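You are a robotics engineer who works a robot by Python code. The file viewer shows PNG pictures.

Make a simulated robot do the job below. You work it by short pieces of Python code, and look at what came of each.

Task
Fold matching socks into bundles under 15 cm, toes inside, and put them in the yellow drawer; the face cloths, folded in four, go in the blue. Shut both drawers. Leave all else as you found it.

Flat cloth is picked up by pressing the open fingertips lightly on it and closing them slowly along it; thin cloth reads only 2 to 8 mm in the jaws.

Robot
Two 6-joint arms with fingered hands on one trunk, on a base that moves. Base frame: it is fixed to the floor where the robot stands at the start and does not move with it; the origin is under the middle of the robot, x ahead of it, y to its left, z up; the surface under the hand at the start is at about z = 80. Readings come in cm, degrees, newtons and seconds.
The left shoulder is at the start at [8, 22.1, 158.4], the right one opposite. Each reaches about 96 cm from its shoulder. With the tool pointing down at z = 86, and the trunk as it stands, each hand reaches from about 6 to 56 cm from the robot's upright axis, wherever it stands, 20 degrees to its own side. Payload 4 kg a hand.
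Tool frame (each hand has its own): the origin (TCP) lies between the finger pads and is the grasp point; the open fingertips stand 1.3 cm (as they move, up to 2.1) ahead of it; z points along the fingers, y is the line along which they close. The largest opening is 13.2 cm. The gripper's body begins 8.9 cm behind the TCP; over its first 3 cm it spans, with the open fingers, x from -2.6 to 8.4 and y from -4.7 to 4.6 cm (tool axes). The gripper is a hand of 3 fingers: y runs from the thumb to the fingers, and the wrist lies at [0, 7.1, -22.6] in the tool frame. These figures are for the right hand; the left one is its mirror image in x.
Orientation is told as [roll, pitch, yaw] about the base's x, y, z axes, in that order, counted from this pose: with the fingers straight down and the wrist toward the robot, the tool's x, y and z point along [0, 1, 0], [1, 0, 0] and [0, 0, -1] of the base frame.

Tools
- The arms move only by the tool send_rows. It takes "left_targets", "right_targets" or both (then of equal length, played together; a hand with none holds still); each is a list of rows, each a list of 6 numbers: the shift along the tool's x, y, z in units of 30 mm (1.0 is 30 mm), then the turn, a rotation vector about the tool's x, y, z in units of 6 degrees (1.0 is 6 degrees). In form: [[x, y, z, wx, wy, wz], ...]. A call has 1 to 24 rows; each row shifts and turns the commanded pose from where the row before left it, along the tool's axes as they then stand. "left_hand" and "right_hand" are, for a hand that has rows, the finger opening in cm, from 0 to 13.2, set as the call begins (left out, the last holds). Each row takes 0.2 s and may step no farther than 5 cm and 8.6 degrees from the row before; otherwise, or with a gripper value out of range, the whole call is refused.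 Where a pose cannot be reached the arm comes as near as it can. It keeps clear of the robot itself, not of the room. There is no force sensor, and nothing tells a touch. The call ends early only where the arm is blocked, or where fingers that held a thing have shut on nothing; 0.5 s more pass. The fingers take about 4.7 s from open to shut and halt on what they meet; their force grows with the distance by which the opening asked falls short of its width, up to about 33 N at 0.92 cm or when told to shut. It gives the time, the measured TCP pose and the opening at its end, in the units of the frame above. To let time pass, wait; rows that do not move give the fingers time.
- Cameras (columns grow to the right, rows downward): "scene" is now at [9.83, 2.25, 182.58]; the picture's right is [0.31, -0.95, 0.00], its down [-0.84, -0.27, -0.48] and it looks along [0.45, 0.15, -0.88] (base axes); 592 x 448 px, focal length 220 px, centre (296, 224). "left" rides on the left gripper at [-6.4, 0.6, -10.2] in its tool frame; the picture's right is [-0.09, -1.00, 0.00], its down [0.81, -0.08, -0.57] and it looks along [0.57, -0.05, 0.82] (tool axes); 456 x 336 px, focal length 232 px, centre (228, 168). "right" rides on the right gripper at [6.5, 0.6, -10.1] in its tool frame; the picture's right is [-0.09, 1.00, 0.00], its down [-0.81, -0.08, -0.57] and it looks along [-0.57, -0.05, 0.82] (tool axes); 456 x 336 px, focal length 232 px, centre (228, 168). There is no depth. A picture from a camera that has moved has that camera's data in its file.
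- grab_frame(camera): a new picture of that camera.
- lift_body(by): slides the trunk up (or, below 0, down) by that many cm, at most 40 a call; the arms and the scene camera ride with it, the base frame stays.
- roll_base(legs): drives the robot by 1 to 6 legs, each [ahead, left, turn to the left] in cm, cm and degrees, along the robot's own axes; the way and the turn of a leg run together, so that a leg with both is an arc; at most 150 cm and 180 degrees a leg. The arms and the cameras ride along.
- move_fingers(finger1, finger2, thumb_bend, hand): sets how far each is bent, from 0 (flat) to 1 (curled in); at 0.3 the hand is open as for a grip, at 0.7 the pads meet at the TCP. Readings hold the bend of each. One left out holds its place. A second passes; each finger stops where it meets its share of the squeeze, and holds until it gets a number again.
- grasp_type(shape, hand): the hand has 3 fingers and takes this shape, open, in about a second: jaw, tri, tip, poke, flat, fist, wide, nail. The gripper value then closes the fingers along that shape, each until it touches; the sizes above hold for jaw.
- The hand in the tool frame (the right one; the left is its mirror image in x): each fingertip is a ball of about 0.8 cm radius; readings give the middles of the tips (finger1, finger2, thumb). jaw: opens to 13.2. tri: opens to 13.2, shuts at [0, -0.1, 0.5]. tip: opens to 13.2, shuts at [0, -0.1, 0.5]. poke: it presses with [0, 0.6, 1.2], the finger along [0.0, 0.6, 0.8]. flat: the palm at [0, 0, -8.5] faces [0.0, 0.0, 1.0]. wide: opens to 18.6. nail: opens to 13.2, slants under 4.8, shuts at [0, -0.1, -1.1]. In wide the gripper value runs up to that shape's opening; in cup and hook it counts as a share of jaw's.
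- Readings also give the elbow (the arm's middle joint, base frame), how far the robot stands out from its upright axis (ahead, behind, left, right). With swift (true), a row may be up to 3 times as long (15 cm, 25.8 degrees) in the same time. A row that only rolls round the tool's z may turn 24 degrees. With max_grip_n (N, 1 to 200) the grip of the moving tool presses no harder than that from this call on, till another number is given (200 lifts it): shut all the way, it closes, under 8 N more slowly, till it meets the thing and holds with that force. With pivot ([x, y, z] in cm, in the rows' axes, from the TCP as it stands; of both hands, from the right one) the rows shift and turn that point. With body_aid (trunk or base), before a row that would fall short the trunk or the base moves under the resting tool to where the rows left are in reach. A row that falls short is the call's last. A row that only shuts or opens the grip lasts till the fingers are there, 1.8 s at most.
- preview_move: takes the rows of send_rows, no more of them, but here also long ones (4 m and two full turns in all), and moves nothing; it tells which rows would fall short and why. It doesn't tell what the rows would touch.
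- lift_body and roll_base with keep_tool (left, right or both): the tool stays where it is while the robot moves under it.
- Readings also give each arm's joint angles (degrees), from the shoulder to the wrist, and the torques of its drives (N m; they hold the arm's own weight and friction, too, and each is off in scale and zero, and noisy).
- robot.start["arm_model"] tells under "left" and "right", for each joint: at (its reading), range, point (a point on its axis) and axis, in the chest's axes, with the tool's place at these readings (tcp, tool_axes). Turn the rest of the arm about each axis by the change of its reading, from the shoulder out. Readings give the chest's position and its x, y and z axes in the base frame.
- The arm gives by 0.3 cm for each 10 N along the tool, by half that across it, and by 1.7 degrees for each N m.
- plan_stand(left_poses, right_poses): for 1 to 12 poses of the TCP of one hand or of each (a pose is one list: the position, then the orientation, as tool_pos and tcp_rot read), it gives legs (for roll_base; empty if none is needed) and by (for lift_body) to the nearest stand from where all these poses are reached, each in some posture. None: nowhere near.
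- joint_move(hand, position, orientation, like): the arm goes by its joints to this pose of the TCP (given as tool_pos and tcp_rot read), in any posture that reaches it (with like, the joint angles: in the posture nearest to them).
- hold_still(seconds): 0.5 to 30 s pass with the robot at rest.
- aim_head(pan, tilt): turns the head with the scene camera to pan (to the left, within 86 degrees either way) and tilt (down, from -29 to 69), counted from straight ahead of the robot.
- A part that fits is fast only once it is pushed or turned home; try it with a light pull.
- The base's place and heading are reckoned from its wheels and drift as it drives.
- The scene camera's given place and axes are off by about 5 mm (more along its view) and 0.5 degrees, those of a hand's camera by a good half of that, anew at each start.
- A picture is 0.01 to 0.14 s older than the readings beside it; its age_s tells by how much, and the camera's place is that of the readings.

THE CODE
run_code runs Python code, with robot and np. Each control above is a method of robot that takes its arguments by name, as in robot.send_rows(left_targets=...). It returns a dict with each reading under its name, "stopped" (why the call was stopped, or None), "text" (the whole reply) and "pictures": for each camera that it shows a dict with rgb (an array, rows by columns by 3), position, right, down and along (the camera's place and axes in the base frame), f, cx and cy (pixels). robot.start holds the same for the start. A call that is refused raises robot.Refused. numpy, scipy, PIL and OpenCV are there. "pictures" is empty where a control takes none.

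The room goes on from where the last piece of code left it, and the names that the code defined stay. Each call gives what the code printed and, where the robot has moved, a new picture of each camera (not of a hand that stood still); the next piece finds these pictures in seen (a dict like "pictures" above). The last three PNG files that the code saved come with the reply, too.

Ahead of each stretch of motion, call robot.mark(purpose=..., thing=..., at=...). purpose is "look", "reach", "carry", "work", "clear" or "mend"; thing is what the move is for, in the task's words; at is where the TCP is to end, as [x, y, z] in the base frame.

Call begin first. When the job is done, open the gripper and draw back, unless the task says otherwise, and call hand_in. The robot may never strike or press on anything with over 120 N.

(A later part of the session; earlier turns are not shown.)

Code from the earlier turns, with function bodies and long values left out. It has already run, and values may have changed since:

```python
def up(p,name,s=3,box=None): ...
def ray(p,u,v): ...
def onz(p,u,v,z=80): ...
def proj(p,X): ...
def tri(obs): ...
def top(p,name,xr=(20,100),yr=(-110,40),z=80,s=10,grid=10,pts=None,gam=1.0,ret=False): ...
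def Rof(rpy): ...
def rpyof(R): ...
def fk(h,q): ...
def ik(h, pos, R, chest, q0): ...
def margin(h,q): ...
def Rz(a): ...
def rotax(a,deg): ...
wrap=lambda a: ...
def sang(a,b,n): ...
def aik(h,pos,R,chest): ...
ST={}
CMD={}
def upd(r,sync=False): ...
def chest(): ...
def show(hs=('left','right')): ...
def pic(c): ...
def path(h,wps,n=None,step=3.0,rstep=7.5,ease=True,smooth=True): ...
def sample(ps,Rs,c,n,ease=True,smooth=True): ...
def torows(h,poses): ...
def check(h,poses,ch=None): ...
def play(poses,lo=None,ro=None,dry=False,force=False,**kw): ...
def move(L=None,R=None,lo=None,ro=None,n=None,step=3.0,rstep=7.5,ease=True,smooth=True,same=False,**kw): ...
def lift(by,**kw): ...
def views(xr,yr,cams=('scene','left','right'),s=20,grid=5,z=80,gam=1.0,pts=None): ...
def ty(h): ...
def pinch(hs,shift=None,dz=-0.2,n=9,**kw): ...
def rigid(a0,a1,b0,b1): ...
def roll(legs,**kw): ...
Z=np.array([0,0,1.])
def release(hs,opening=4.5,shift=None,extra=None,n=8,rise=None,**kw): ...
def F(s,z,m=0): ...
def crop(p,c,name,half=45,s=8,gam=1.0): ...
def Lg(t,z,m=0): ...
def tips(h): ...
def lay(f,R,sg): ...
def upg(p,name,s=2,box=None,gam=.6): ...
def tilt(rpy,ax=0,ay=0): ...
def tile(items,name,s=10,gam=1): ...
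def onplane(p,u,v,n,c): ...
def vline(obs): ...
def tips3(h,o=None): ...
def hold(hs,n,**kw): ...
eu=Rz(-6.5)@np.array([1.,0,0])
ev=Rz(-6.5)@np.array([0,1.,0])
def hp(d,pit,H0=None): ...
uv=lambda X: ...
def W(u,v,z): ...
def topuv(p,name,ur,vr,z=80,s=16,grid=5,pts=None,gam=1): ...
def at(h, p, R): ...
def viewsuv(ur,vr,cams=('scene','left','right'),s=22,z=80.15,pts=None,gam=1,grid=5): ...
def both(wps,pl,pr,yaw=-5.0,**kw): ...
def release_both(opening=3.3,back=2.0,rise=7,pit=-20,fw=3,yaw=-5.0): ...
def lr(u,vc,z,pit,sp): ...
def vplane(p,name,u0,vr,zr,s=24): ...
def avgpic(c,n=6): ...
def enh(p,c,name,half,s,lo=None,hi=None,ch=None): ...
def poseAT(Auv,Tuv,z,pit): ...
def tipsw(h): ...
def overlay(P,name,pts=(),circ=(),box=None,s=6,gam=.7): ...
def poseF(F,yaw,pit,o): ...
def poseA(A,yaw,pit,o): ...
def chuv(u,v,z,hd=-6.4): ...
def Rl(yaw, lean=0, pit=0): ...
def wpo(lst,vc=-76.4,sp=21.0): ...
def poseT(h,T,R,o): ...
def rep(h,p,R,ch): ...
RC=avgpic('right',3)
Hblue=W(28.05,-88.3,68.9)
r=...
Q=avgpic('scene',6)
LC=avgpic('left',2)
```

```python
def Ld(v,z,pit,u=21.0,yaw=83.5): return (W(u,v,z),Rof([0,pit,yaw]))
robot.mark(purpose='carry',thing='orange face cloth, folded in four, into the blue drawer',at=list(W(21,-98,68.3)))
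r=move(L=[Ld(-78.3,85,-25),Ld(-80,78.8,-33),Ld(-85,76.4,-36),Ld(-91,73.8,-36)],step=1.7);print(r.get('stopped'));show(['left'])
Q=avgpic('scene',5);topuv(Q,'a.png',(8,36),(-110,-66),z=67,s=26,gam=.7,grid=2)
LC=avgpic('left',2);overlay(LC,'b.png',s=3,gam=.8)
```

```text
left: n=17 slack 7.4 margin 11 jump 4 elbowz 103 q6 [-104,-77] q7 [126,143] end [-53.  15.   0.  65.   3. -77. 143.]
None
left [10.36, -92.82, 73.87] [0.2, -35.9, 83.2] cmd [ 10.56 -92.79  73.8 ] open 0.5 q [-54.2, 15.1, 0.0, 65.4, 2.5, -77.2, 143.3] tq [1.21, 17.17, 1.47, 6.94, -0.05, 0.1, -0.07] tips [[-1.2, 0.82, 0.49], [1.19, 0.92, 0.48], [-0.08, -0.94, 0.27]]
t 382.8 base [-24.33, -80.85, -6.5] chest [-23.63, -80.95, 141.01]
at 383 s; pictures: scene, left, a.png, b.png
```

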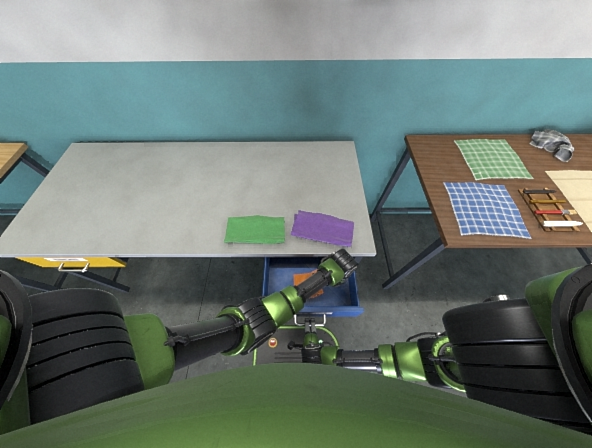

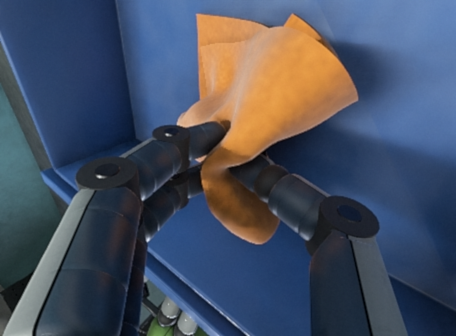

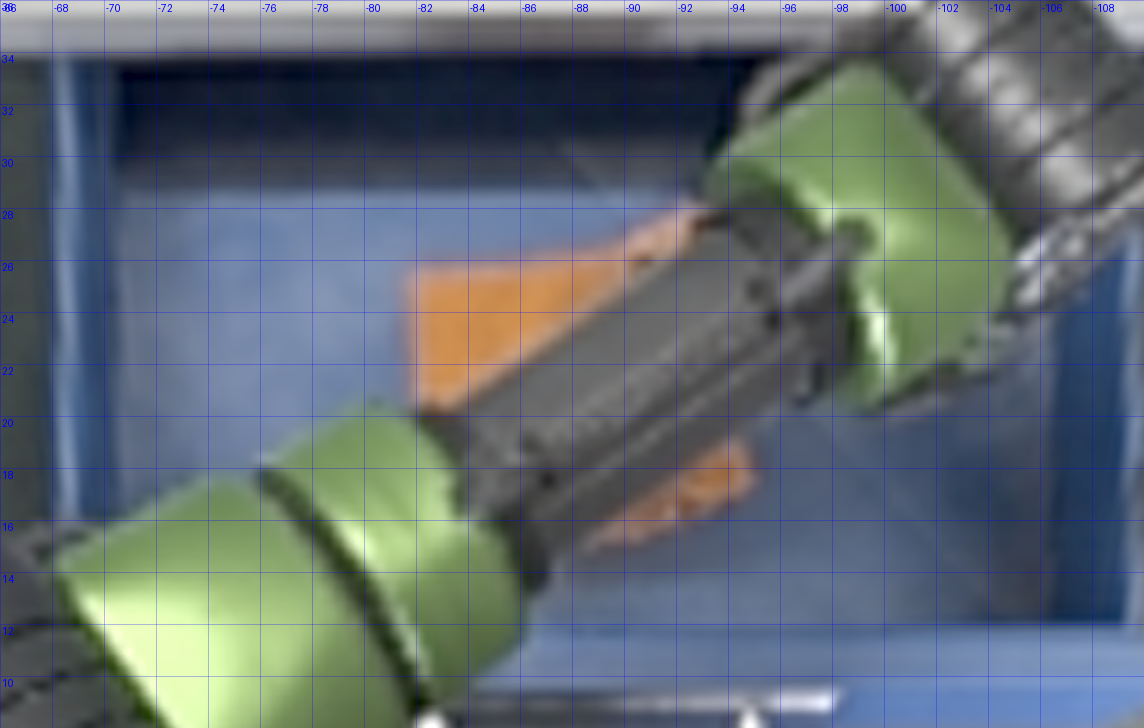

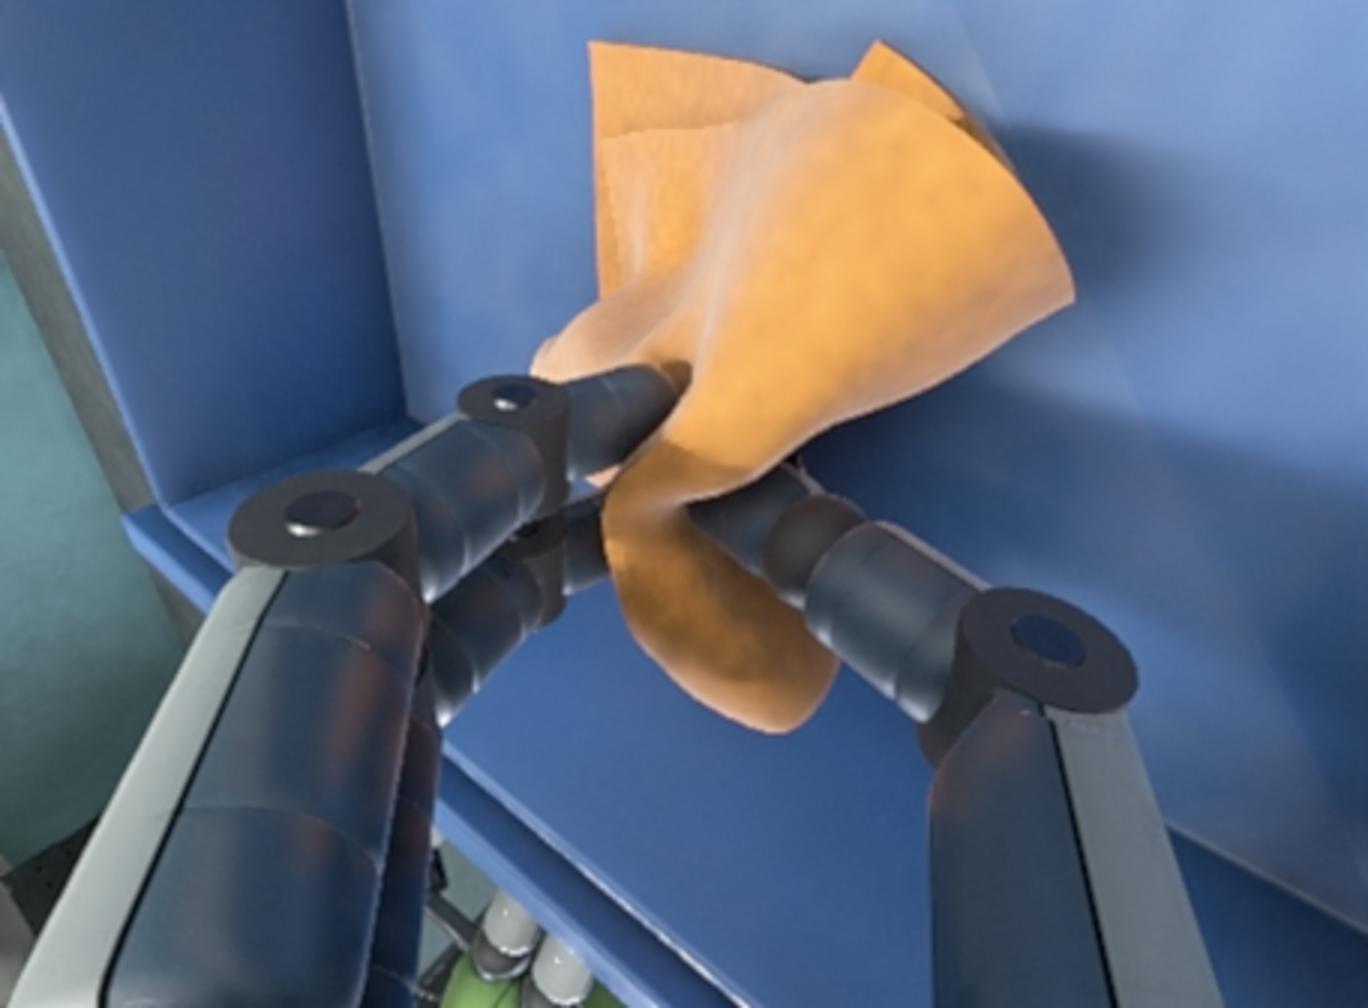

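```python
print(uv(LC['position']))
for n,(x,y) in dict(BL=(590,42),TL=(605,138),R=(878,42),R2=(965,118),tube=(535,365),loop=(1073,298),nearloop=(790,730),floorcorner=(408,415)).items():
    o,d=ray(LC,x/3-.33,y/3-.33);print(n,[uv(o+d*(z-o[2])/d[2]).tolist() for z in(65.4,66.5,68,72,75)])
topuv(LC,'a.png',(10,32),(-102,-70),z=66,s=36,grid=2,gam=.9)
```

```text
[ 27.3 -96.5  82.5]
BL [[26.4, -80.9, 65.4], [26.5, -81.9, 66.5], [26.6, -83.3, 68.0], [26.8, -87.0, 72.0], [26.9, -89.7, 75.0]]
TL [[24.2, -81.6, 65.4], [24.4, -82.5, 66.5], [24.6, -83.8, 68.0], [25.4, -87.3, 72.0], [25.9, -90.0, 75.0]]
R [[27.2, -89.3, 65.4], [27.2, -89.8, 66.5], [27.2, -90.4, 68.0], [27.2, -92.1, 72.0], [27.2, -93.4, 75.0]]
R2 [[26.0, -91.6, 65.4], [26.1, -91.9, 66.5], [26.2, -92.3, 68.0], [26.5, -93.5, 72.0], [26.7, -94.4, 75.0]]
tube [[16.0, -78.3, 65.4], [16.7, -79.5, 66.5], [17.7, -81.1, 68.0], [20.4, -85.3, 72.0], [22.3, -88.5, 75.0]]
loop [[23.1, -94.9, 65.4], [23.3, -95.0, 66.5], [23.7, -95.1, 68.0], [24.7, -95.5, 72.0], [25.4, -95.8, 75.0]]
nearloop [[5.4, -91.5, 65.4], [6.8, -91.8, 66.5], [8.8, -92.2, 68.0], [13.9, -93.4, 72.0], [17.7, -94.3, 75.0]]
floorcorner [[10.5, -69.5, 65.4], [11.6, -71.3, 66.5], [13.1, -73.6, 68.0], [17.0, -79.9, 72.0], [19.9, -84.7, 75.0]]
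at 383 s; pictures: a.png
```

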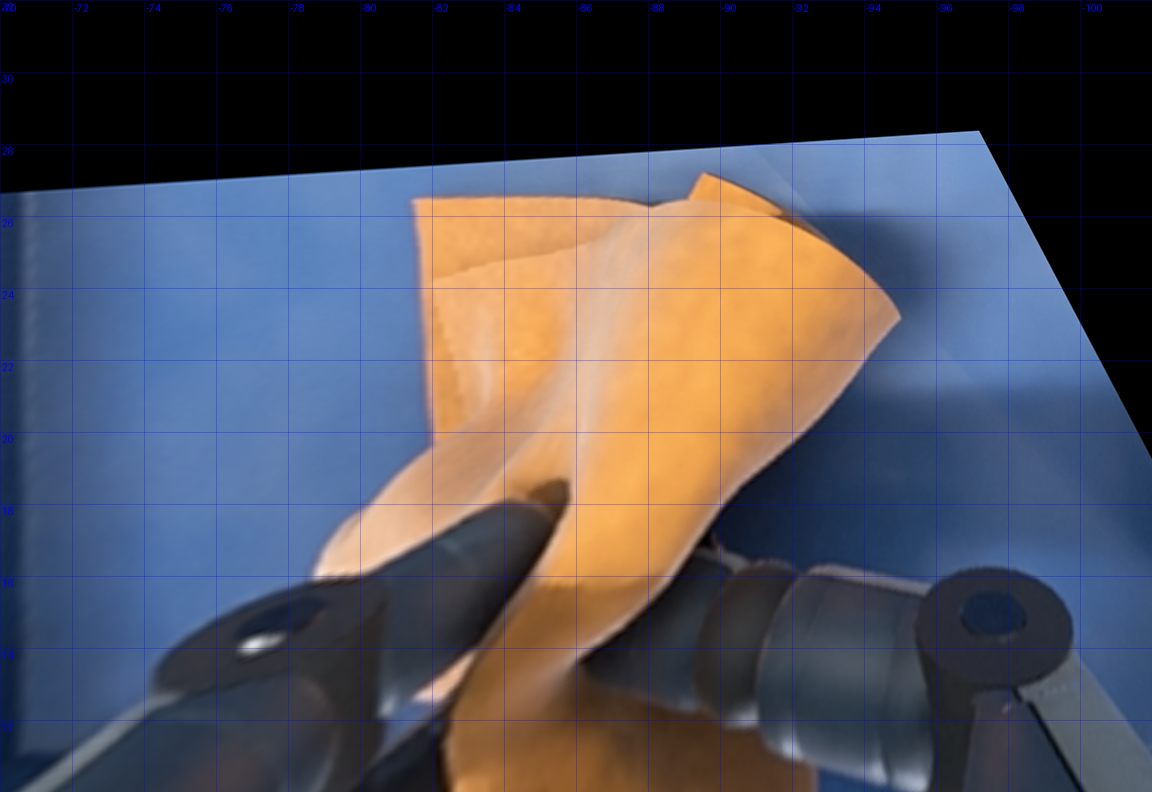

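```python
r=move(L=[Ld(-95.5,71.3,-30),Ld(-98,68.8,-20)],step=1.4);print(r.get('stopped'));show(['left'])
Q=avgpic('scene',5);topuv(Q,'a.png',(8,36),(-110,-66),z=67,s=26,gam=.7,grid=2)
LC=avgpic('left',2);overlay(LC,'b.png',s=3,gam=.8);topuv(LC,'c.png',(10,32),(-106,-76),z=66.6,s=36,grid=2,gam=.9)
```

```text
left: n=8 slack 4.5 margin 29 jump 4 elbowz 106 q6 [-76,-56] q7 [137,143] end [-54.  19.   0.  53.  14. -56. 137.]
None
left [9.57, -99.75, 68.9] [-0.2, -20.2, 83.7] cmd [  9.77 -99.75  68.8 ] open 0.5 q [-54.8, 18.6, 0.0, 53.6, 13.3, -56.3, 138.7] tq [2.32, 17.3, 1.32, 6.62, 0.21, 0.38, -0.16] tips [[-1.19, 0.78, 0.44], [1.19, 0.92, 0.48], [-0.08, -0.94, 0.27]]
t 384.9 base [-24.33, -80.85, -6.5] chest [-23.64, -80.93, 141.01]
at 385 s; pictures: scene, left, a.png, b.png, c.png
```

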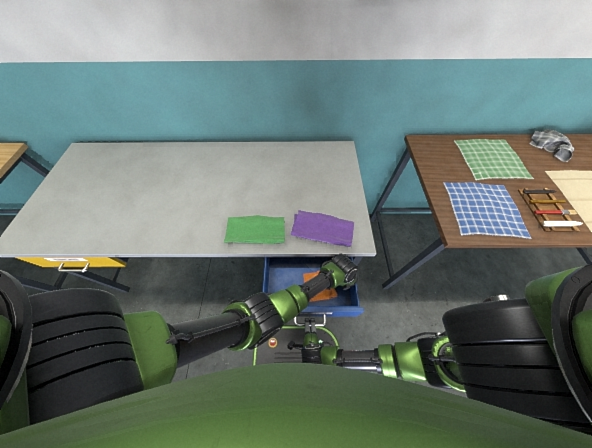

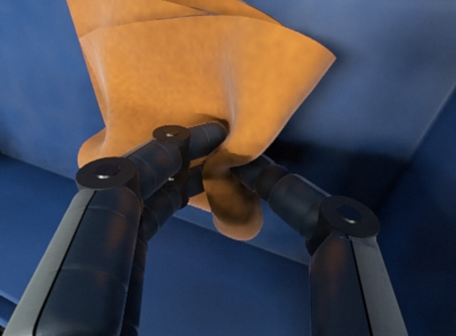

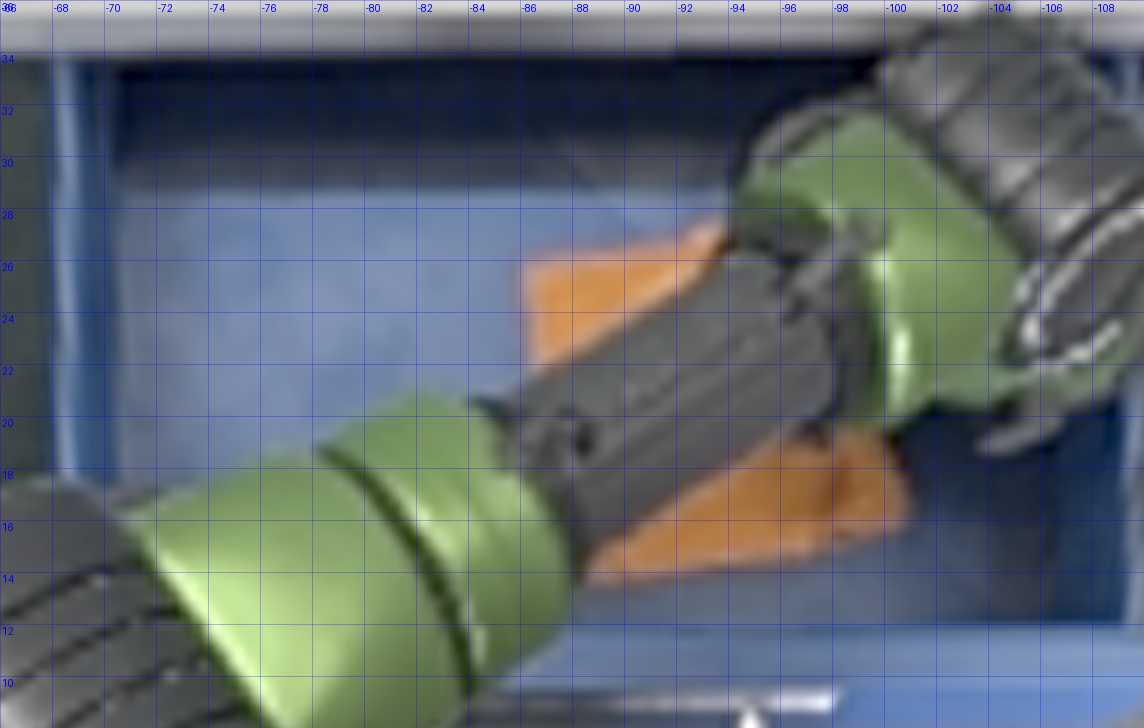

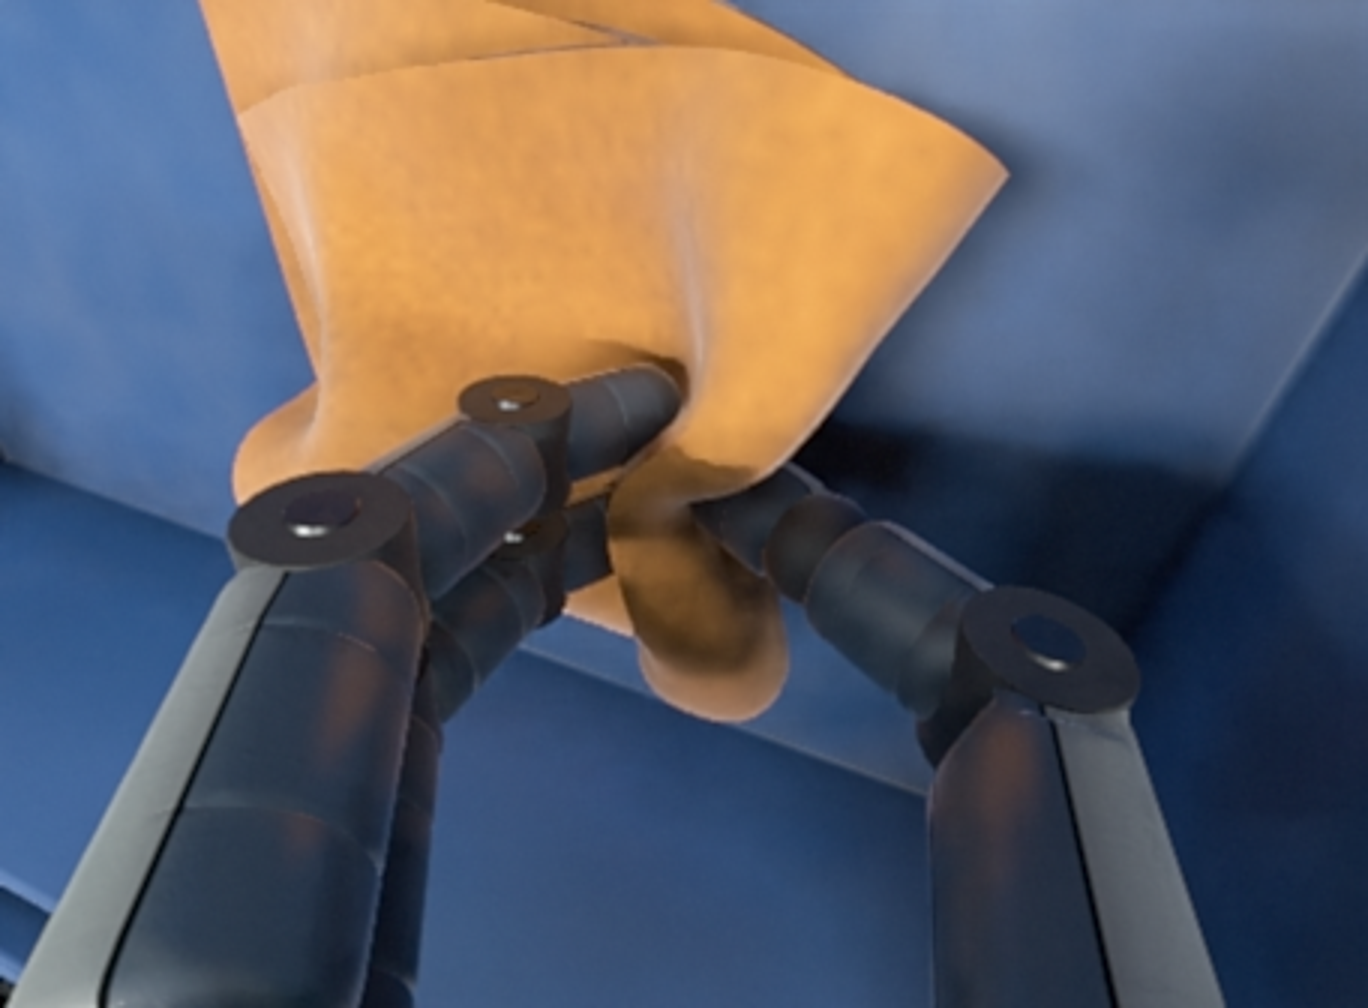

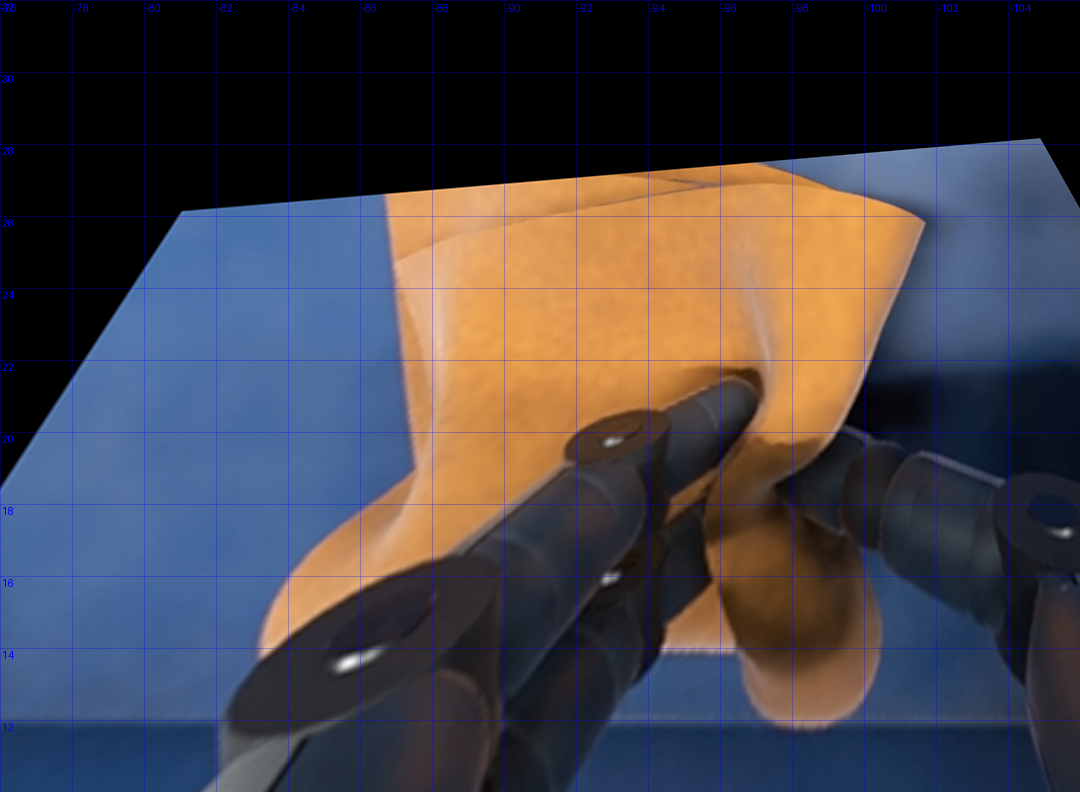

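```python
Q=avgpic('scene',10);enh(Q,W(21,-93,67),'a.png',22,20,lo=20,hi=220)
LC=avgpic('left',6);overlay(LC,'b.png',box=(50,0,350,120),s=4,gam=1.8)
overlay(LC,'c.png',box=(50,90,290,260),s=5,gam=1.3)
```

```text
at 385 s; pictures: a.png, b.png, c.png
```

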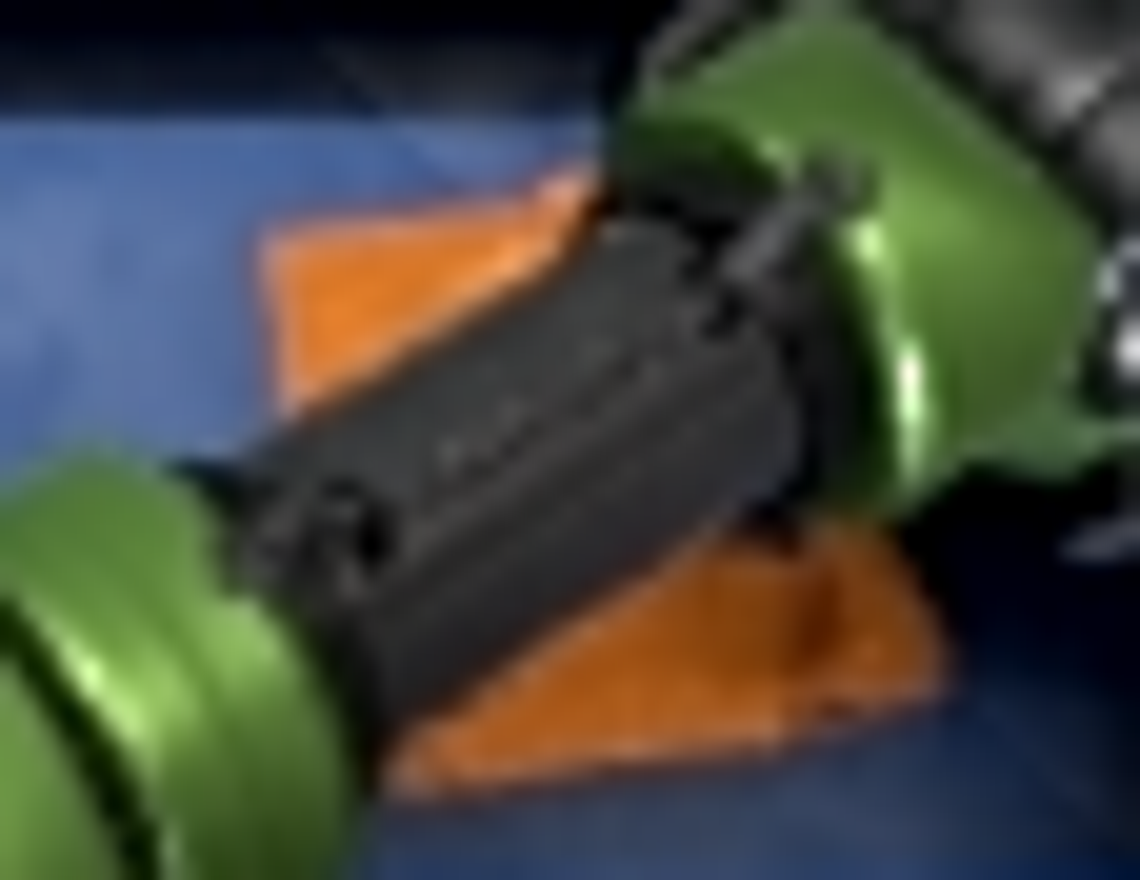

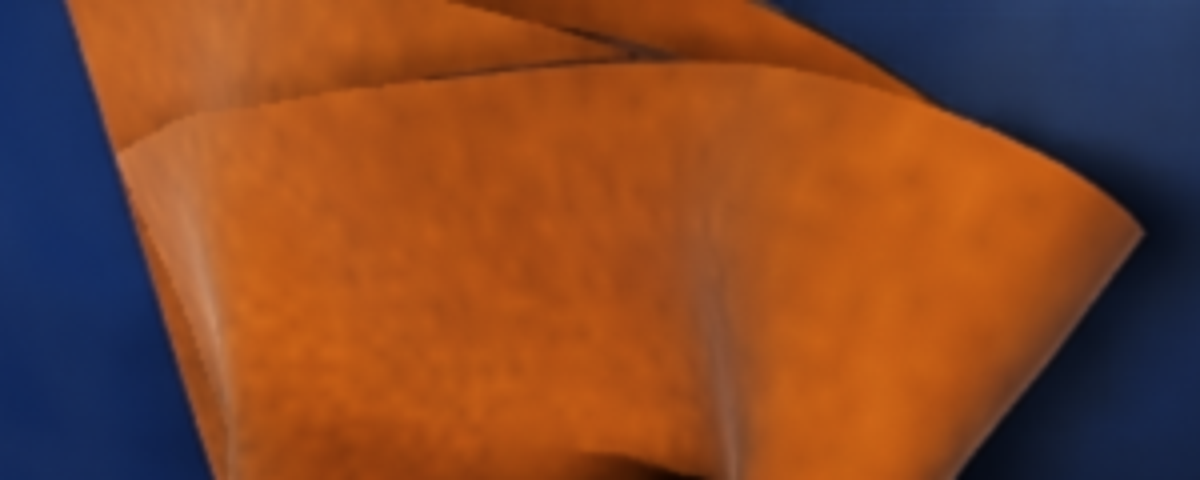

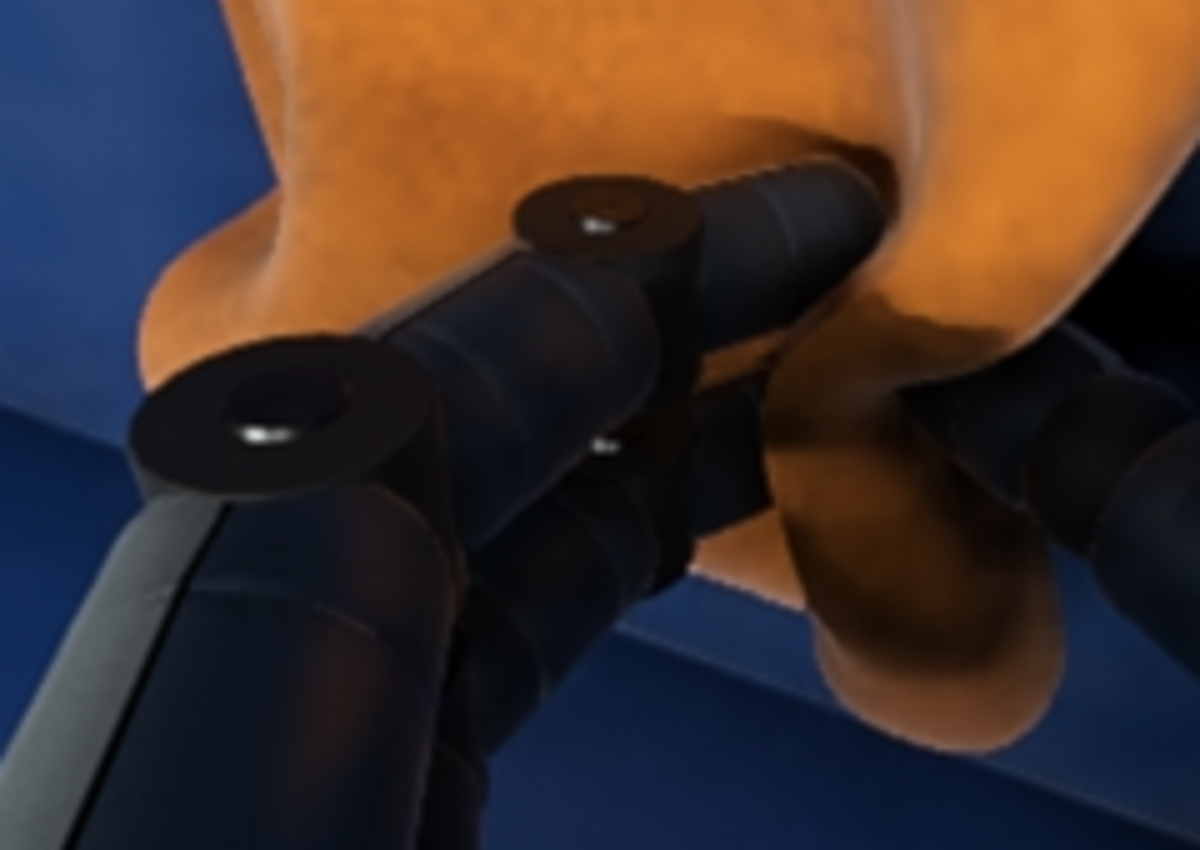

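```python
robot.mark(purpose='clear',thing='orange face cloth',at=list(W(22,-93,81)))
p,R=CMD['left']
ps=[(p+Z*.08*i+ev*.04*i,R) for i in range(1,8)]
sv=CMD['left'];CMD['left']=ps[-1]
w=path('left',[Ld(-97.2,72,-16),Ld(-95.5,77,-8,u=21.5),Ld(-93.5,81,0,u=23)],step=2.2);CMD['left']=sv
r=play({'left':ps+sample(*w,7)},lo=4.3);print(r.get('stopped'));show(['left'])
Q=avgpic('scene',5);topuv(Q,'a.png',(8,36),(-110,-66),z=67,s=26,gam=.7,grid=2)
LC=avgpic('left',3);overlay(LC,'b.png',s=3,gam=1.0);topuv(LC,'c.png',(10,32),(-108,-78),z=66.6,s=36,grid=2,gam=1.2)
```

```text
left: n=14 slack 4.6 margin 34 jump 9 elbowz 104 q6 [-71,-56] q7 [127,138] end [-40.   1.   0.  95.  31. -71. 127.]
None
left [12.05, -95.55, 81.03] [0.0, 0.1, 83.2] cmd [ 12.27 -95.5   81.  ] open 4.45 q [-41.3, 1.1, 0.0, 95.4, 31.1, -70.6, 127.0] tq [2.15, 12.14, 1.52, 7.48, 0.42, 0.32, -0.14] tips [[-1.13, 2.95, 0.52], [1.24, 3.0, 0.49], [-0.02, -3.0, 0.4]]
t 389.0 base [-24.33, -80.85, -6.5] chest [-23.65, -80.89, 141.01]
at 389 s; pictures: scene, left, a.png, b.png, c.png
```

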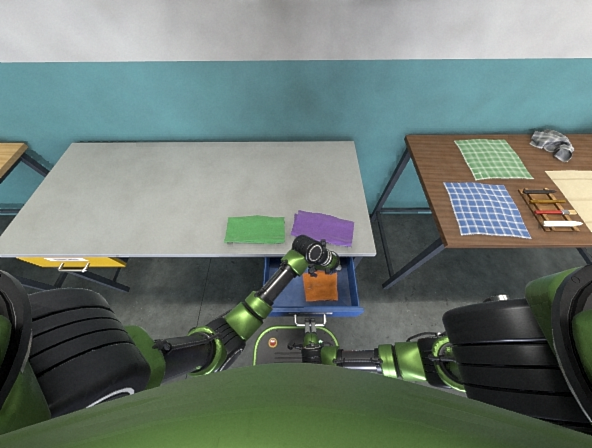

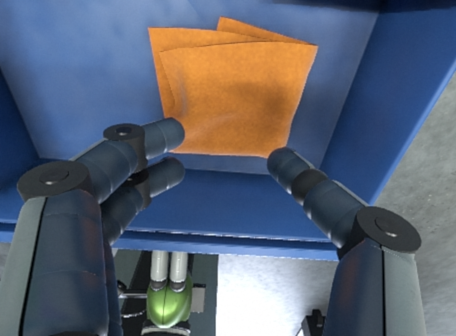

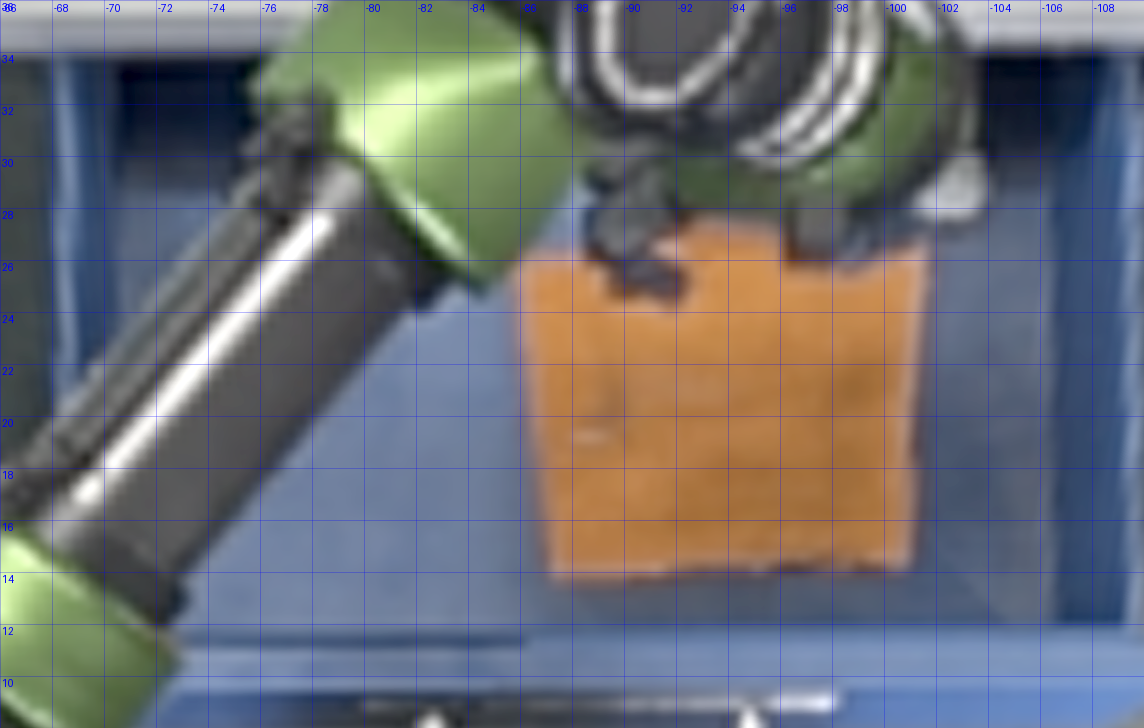

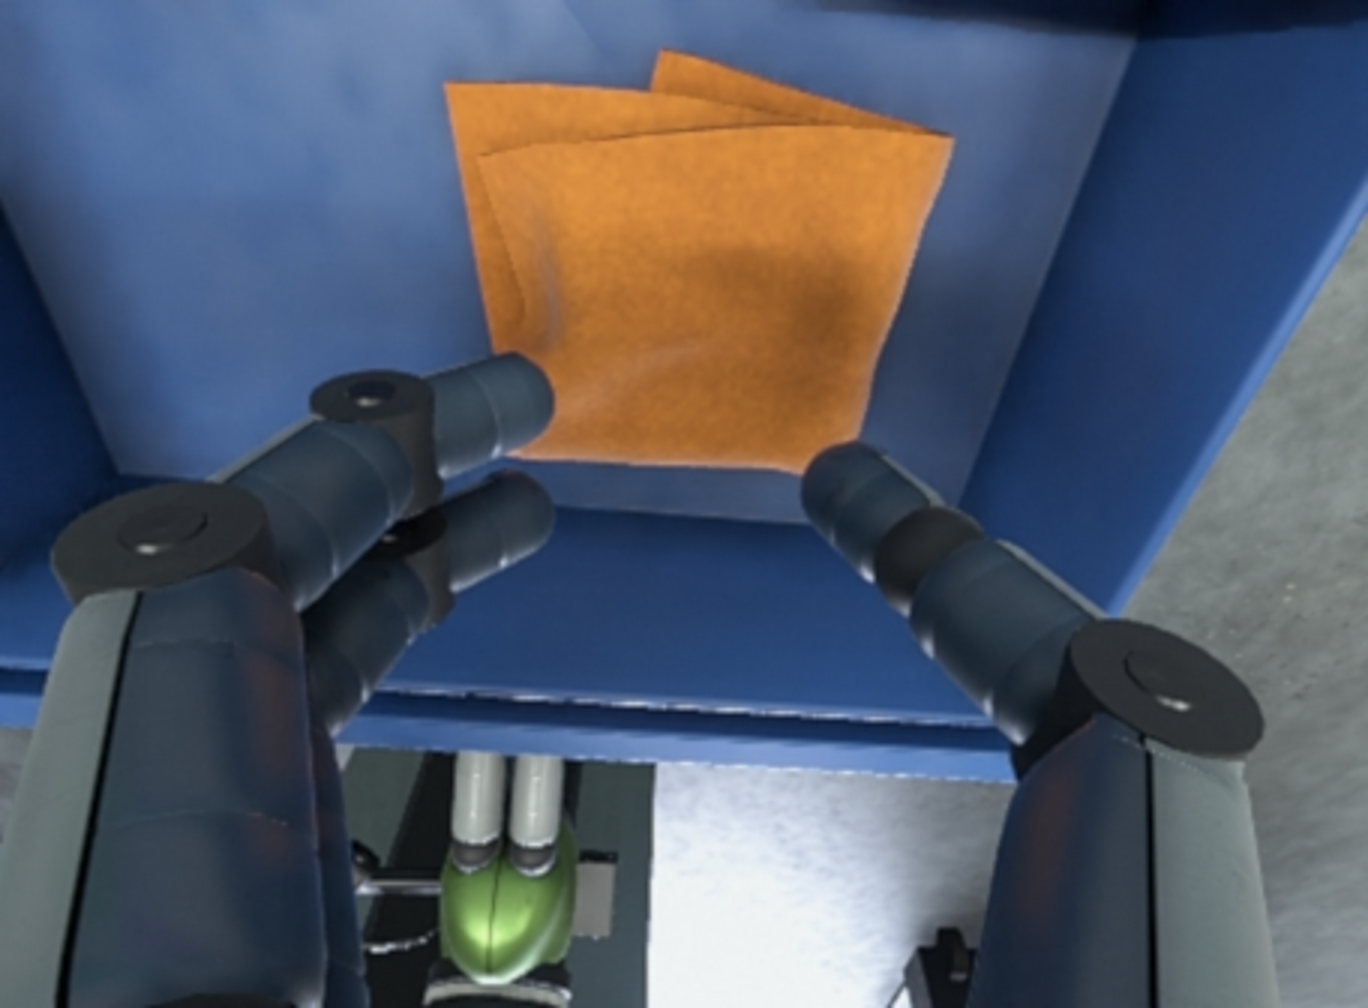

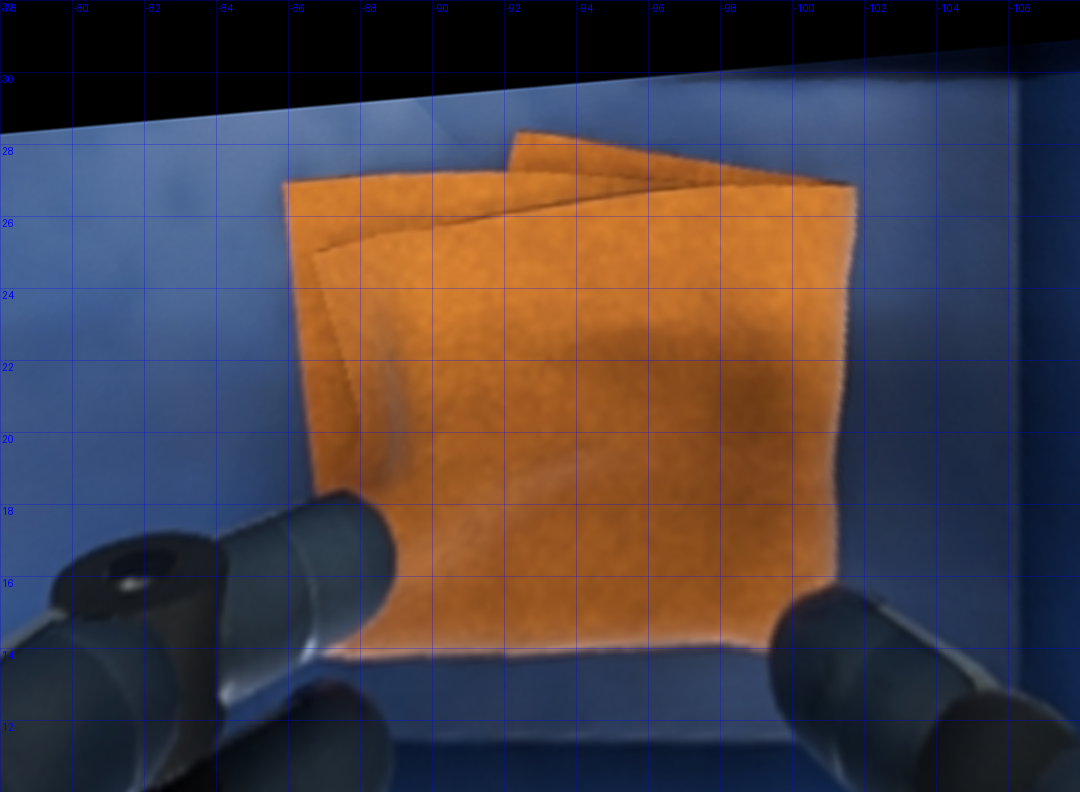

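```python
LC1=LC
Rc=Rl(83.5,12,-7)
robot.mark(purpose='mend',thing='orange face cloth: even up the halves',at=list(W(23.3,-98.4,68)))
r=move(L=[(W(23.3,-97.2,75.5),Rl(83.5,7,-4)),(W(23.3,-98.2,71.6),Rc)],lo=5.6,step=2.2);print(r.get('stopped'));show(['left'])
LC2=avgpic('left',3);overlay(LC2,'b.png',s=3,gam=1.0);topuv(LC2,'c.png',(10,32),(-108,-78),z=66.6,s=36,grid=2,gam=1.2)
print(uv(LC1['position']),uv(LC2['position']),[uv(t) for t in tipsw('left')])
```

```text
left: n=6 slack 9.7 margin 40 jump 5 elbowz 104 q6 [-68,-47] q7 [127,132] end [-52.   7.   0.  72.  15. -47. 132.]
None
left [11.85, -100.25, 71.62] [-11.9, -7.1, 84.7] cmd [  12.03 -100.21   71.6 ] open 5.62 q [-53.3, 7.2, 0.0, 72.5, 14.8, -47.6, 132.4] tq [1.15, 14.4, 1.61, 7.21, -0.05, 0.61, -0.22] tips [[-1.24, 3.52, 0.49], [1.27, 3.67, 0.47], [0.01, -3.69, 0.38]]
t 390.8 base [-24.33, -80.85, -6.5] chest [-23.65, -80.91, 141.01]
[ 29.3 -93.   91.2] [ 27.3 -98.9  82.9] [array([ 24.4, -94.7,  71.8]), array([ 21.9, -94.6,  71.4]), array([  23.3, -101.9,   70.8])]
at 391 s; pictures: scene, left, b.png, c.png
```

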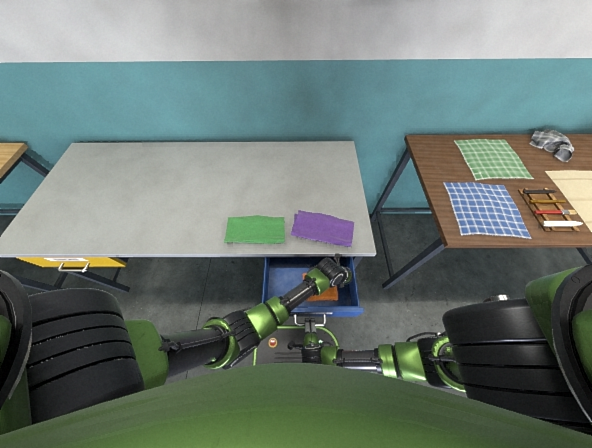

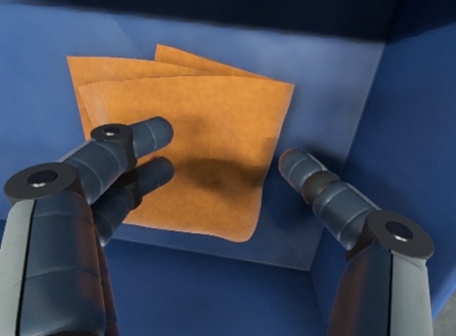

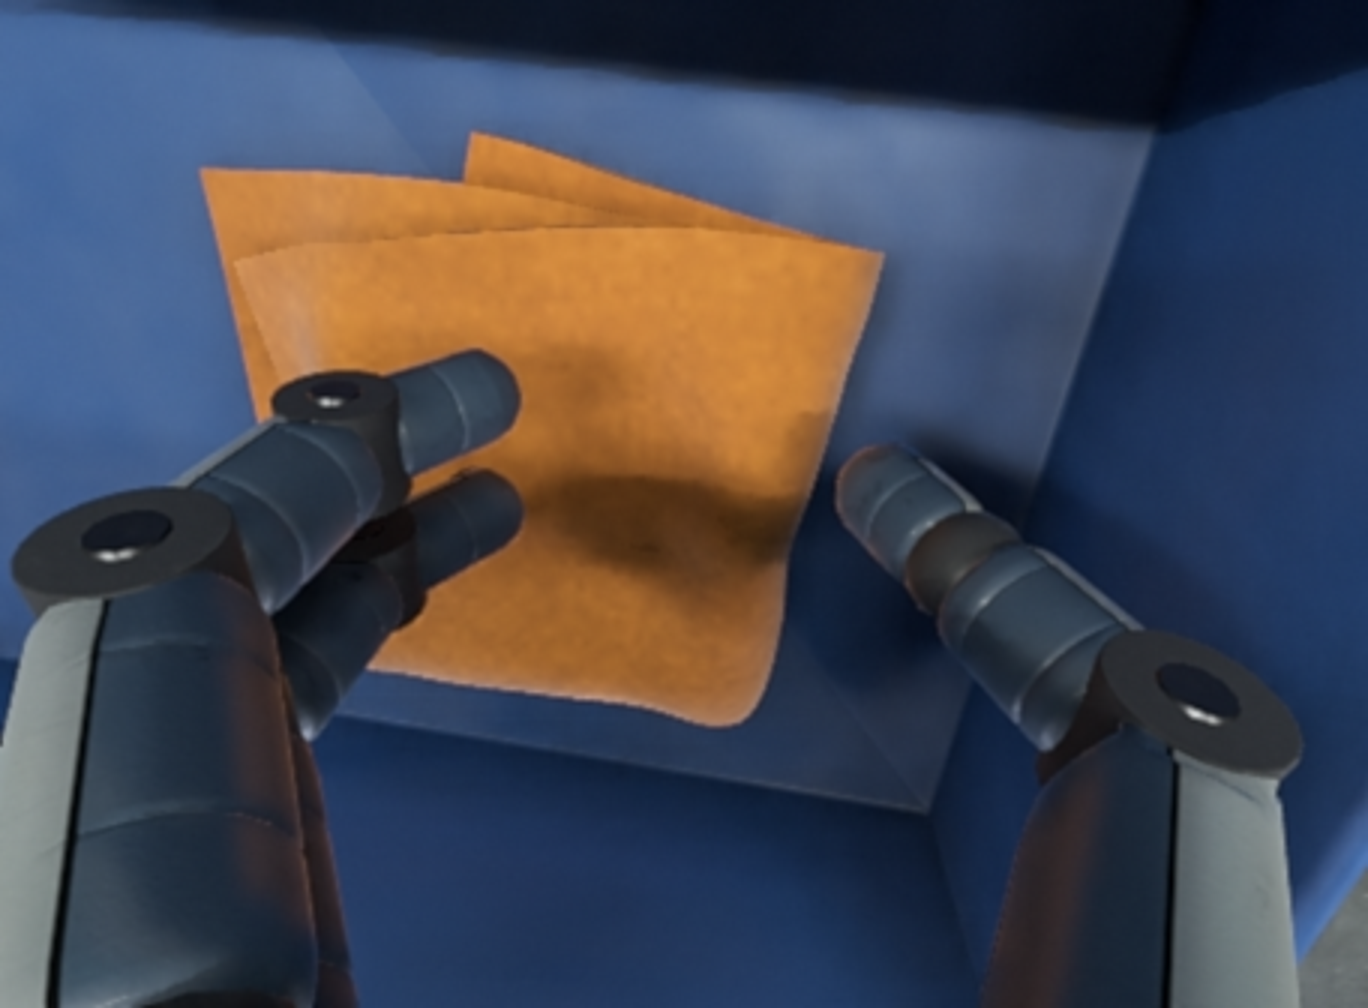

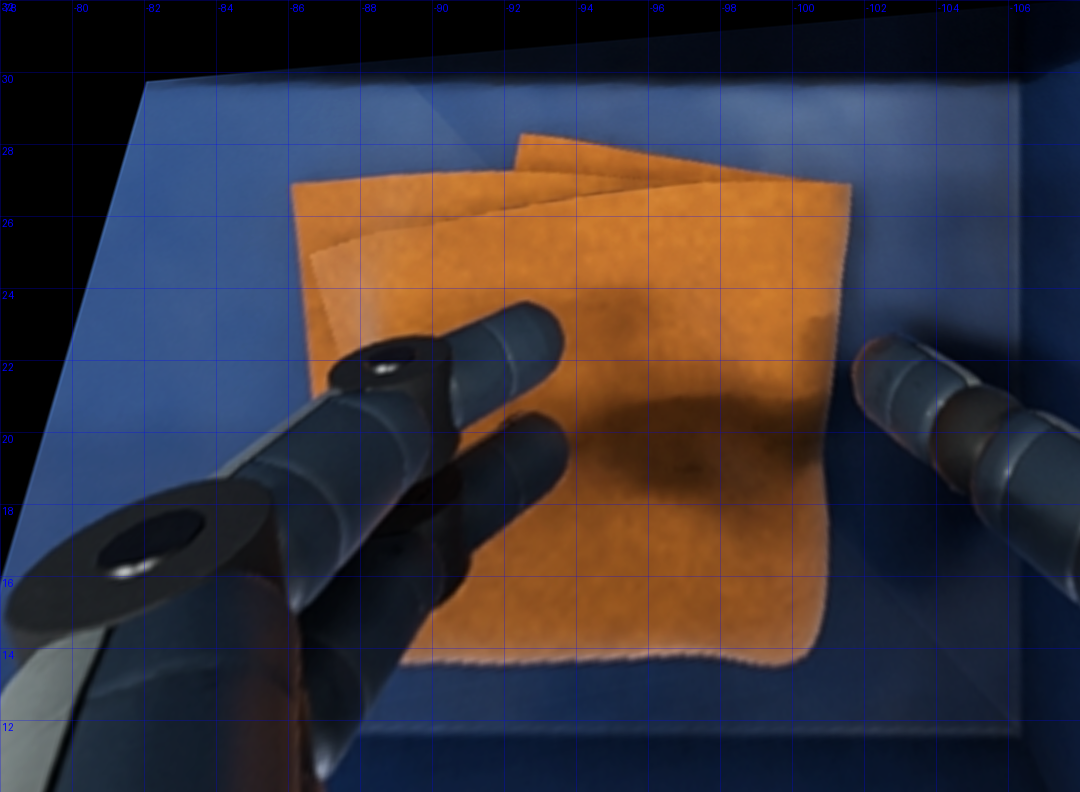

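```python
import cv2
from scipy.ndimage import map_coordinates, gaussian_filter
def patch(P,u,v,z,half=1.3,n=21,su=0,sv=0):
    g=np.linspace(-half,half,n);U,Vv=np.meshgrid(g,g,indexing='ij')
    X=(u+U)[...,None]*eu+(v+Vv)[...,None]*ev+(z+su*U+sv*Vv)[...,None]*Z
    d=X-np.array(P['position']);dep=d@np.array(P['along'])
    x=P['cx']+P['f']*(d@np.array(P['right']))/dep;y=P['cy']+P['f']*(d@np.array(P['down']))/dep
    a=map_coordinates(np.asarray(P['rgb']).astype(float).mean(2),[y,x],order=1)
    a=gaussian_filter(a,.7)-gaussian_filter(a,2.5);return (a-a.mean())/(a.std()+1e-6)
LC2=avgpic('left',10)
for u in(25,22.5,17):
    out=[]
    for v in(-90,-92,-94,-96,-97.5,-99,-100):
        zs=np.arange(65.5,70.5,.1);sc=[(patch(LC1,u,v,z)*patch(LC2,u,v,z)).mean() for z in zs];k=int(np.argmax(sc));out.append(f'{v}:{zs[k]:.1f}({sc[k]:.2f})')
    print(u,' '.join(out))
for n,a,b in(('B1',(445,84),(201,168)),('T1',(479,156),(236,263)),('T2',(660,51),(472,132)),('tip',(955,138),(885,253))):
    X,e=tri([(LC1,a[0]/3-.33,a[1]/3-.33),(LC2,b[0]/3-.33,b[1]/3-.33)]);print(n,uv(X),e)
```

```text
25 -90:67.5(0.74) -92:67.5(0.47) -94:67.8(0.49) -96:67.8(0.34) -97.5:68.0(0.39) -99:68.4(0.74) -100:67.6(0.92)
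22.5 -90:69.1(0.19) -92:66.5(0.33) -94:68.7(0.08) -96:67.5(0.01) -97.5:70.4(0.20) -99:70.4(0.24) -100:67.8(0.72)
17 -90:68.4(0.09) -92:68.9(0.13) -94:68.5(0.88) -96:68.7(0.90) -97.5:68.6(0.87) -99:65.5(0.40) -100:67.4(0.54)
B1 [ 26.9 -85.7  66.1] [0.01, 0.01]
T1 [ 25.  -86.8  66.7] [0.05, 0.05]
T2 [ 28.3 -92.3  66.2] [0.0, 0.0]
tip [  26.9 -101.5   67.2] [0.01, 0.01]
at 391 s; pictures: none, as the robot has not moved
```

```python
r=move(L=[(W(22.8,-98.25,67.9),Rl(83.5,4,-6.6))],n=4);show(['left']);print([uv(t) for t in tipsw('left')])
P0=pic('left')
ps=[]
for i in range(1,12):
    f=min(1,i/10);ps.append((W(22.8,-98.25-.95*f,67.9+.3*f),Rl(83.5-11*f,4,-6.6)))
r=play({'left':ps},lo=0.9);print(r.get('stopped'));show(['left'])
P=avgpic('left',2);overlay(P0,'a.png',s=2);overlay(P,'b.png',s=3,gam=1.0);topuv(P,'c.png',(10,32),(-108,-78),z=66.6,s=36,grid=2,gam=1.2)
```

```text
left: n=4 slack 6.2 margin 42 jump 4 elbowz 104 q6 [-47,-46] q7 [125,130] end [-49.  12.   0.  60.  26. -46. 125.]
left [11.38, -100.23, 67.97] [-4.0, -6.7, 83.9] cmd [  11.53 -100.2    67.9 ] open 5.62 q [-50.4, 12.0, 0.0, 60.5, 25.0, -46.4, 125.6] tq [2.57, 15.2, 1.45, 6.45, 0.26, 0.29, -0.14] tips [[-1.24, 3.52, 0.49], [1.27, 3.67, 0.47], [0.01, -3.69, 0.38]]
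t 392.2 base [-24.33, -80.85, -6.5] chest [-23.65, -80.91, 141.01]
[array([ 23.9, -94.7,  68. ]), array([ 21.4, -94.6,  67.8]), array([  22.7, -101.9,   67.2])]
  left: n=11 slack 5.6 margin 49 jump 1 elbowz 105 q6 [-51,-47] q7 [113,123] end [-50.  14.   0.  57.  30. -51. 113.]
None
left [11.24, -101.22, 68.22] [-3.8, -7.3, 73.2] cmd [  11.42 -101.14   68.2 ] open 1.52 q [-50.4, 14.3, 0.0, 57.9, 29.2, -51.3, 113.9] tq [1.87, 16.02, 1.37, 6.89, 0.27, 0.29, -0.19] tips [[-1.25, 1.13, 0.34], [1.09, 1.13, 0.3], [0.01, -1.01, 0.05]]
t 395.1 base [-24.33, -80.85, -6.5] chest [-23.65, -80.92, 141.01]
at 395 s; pictures: scene, left, a.png, b.png, c.png
```

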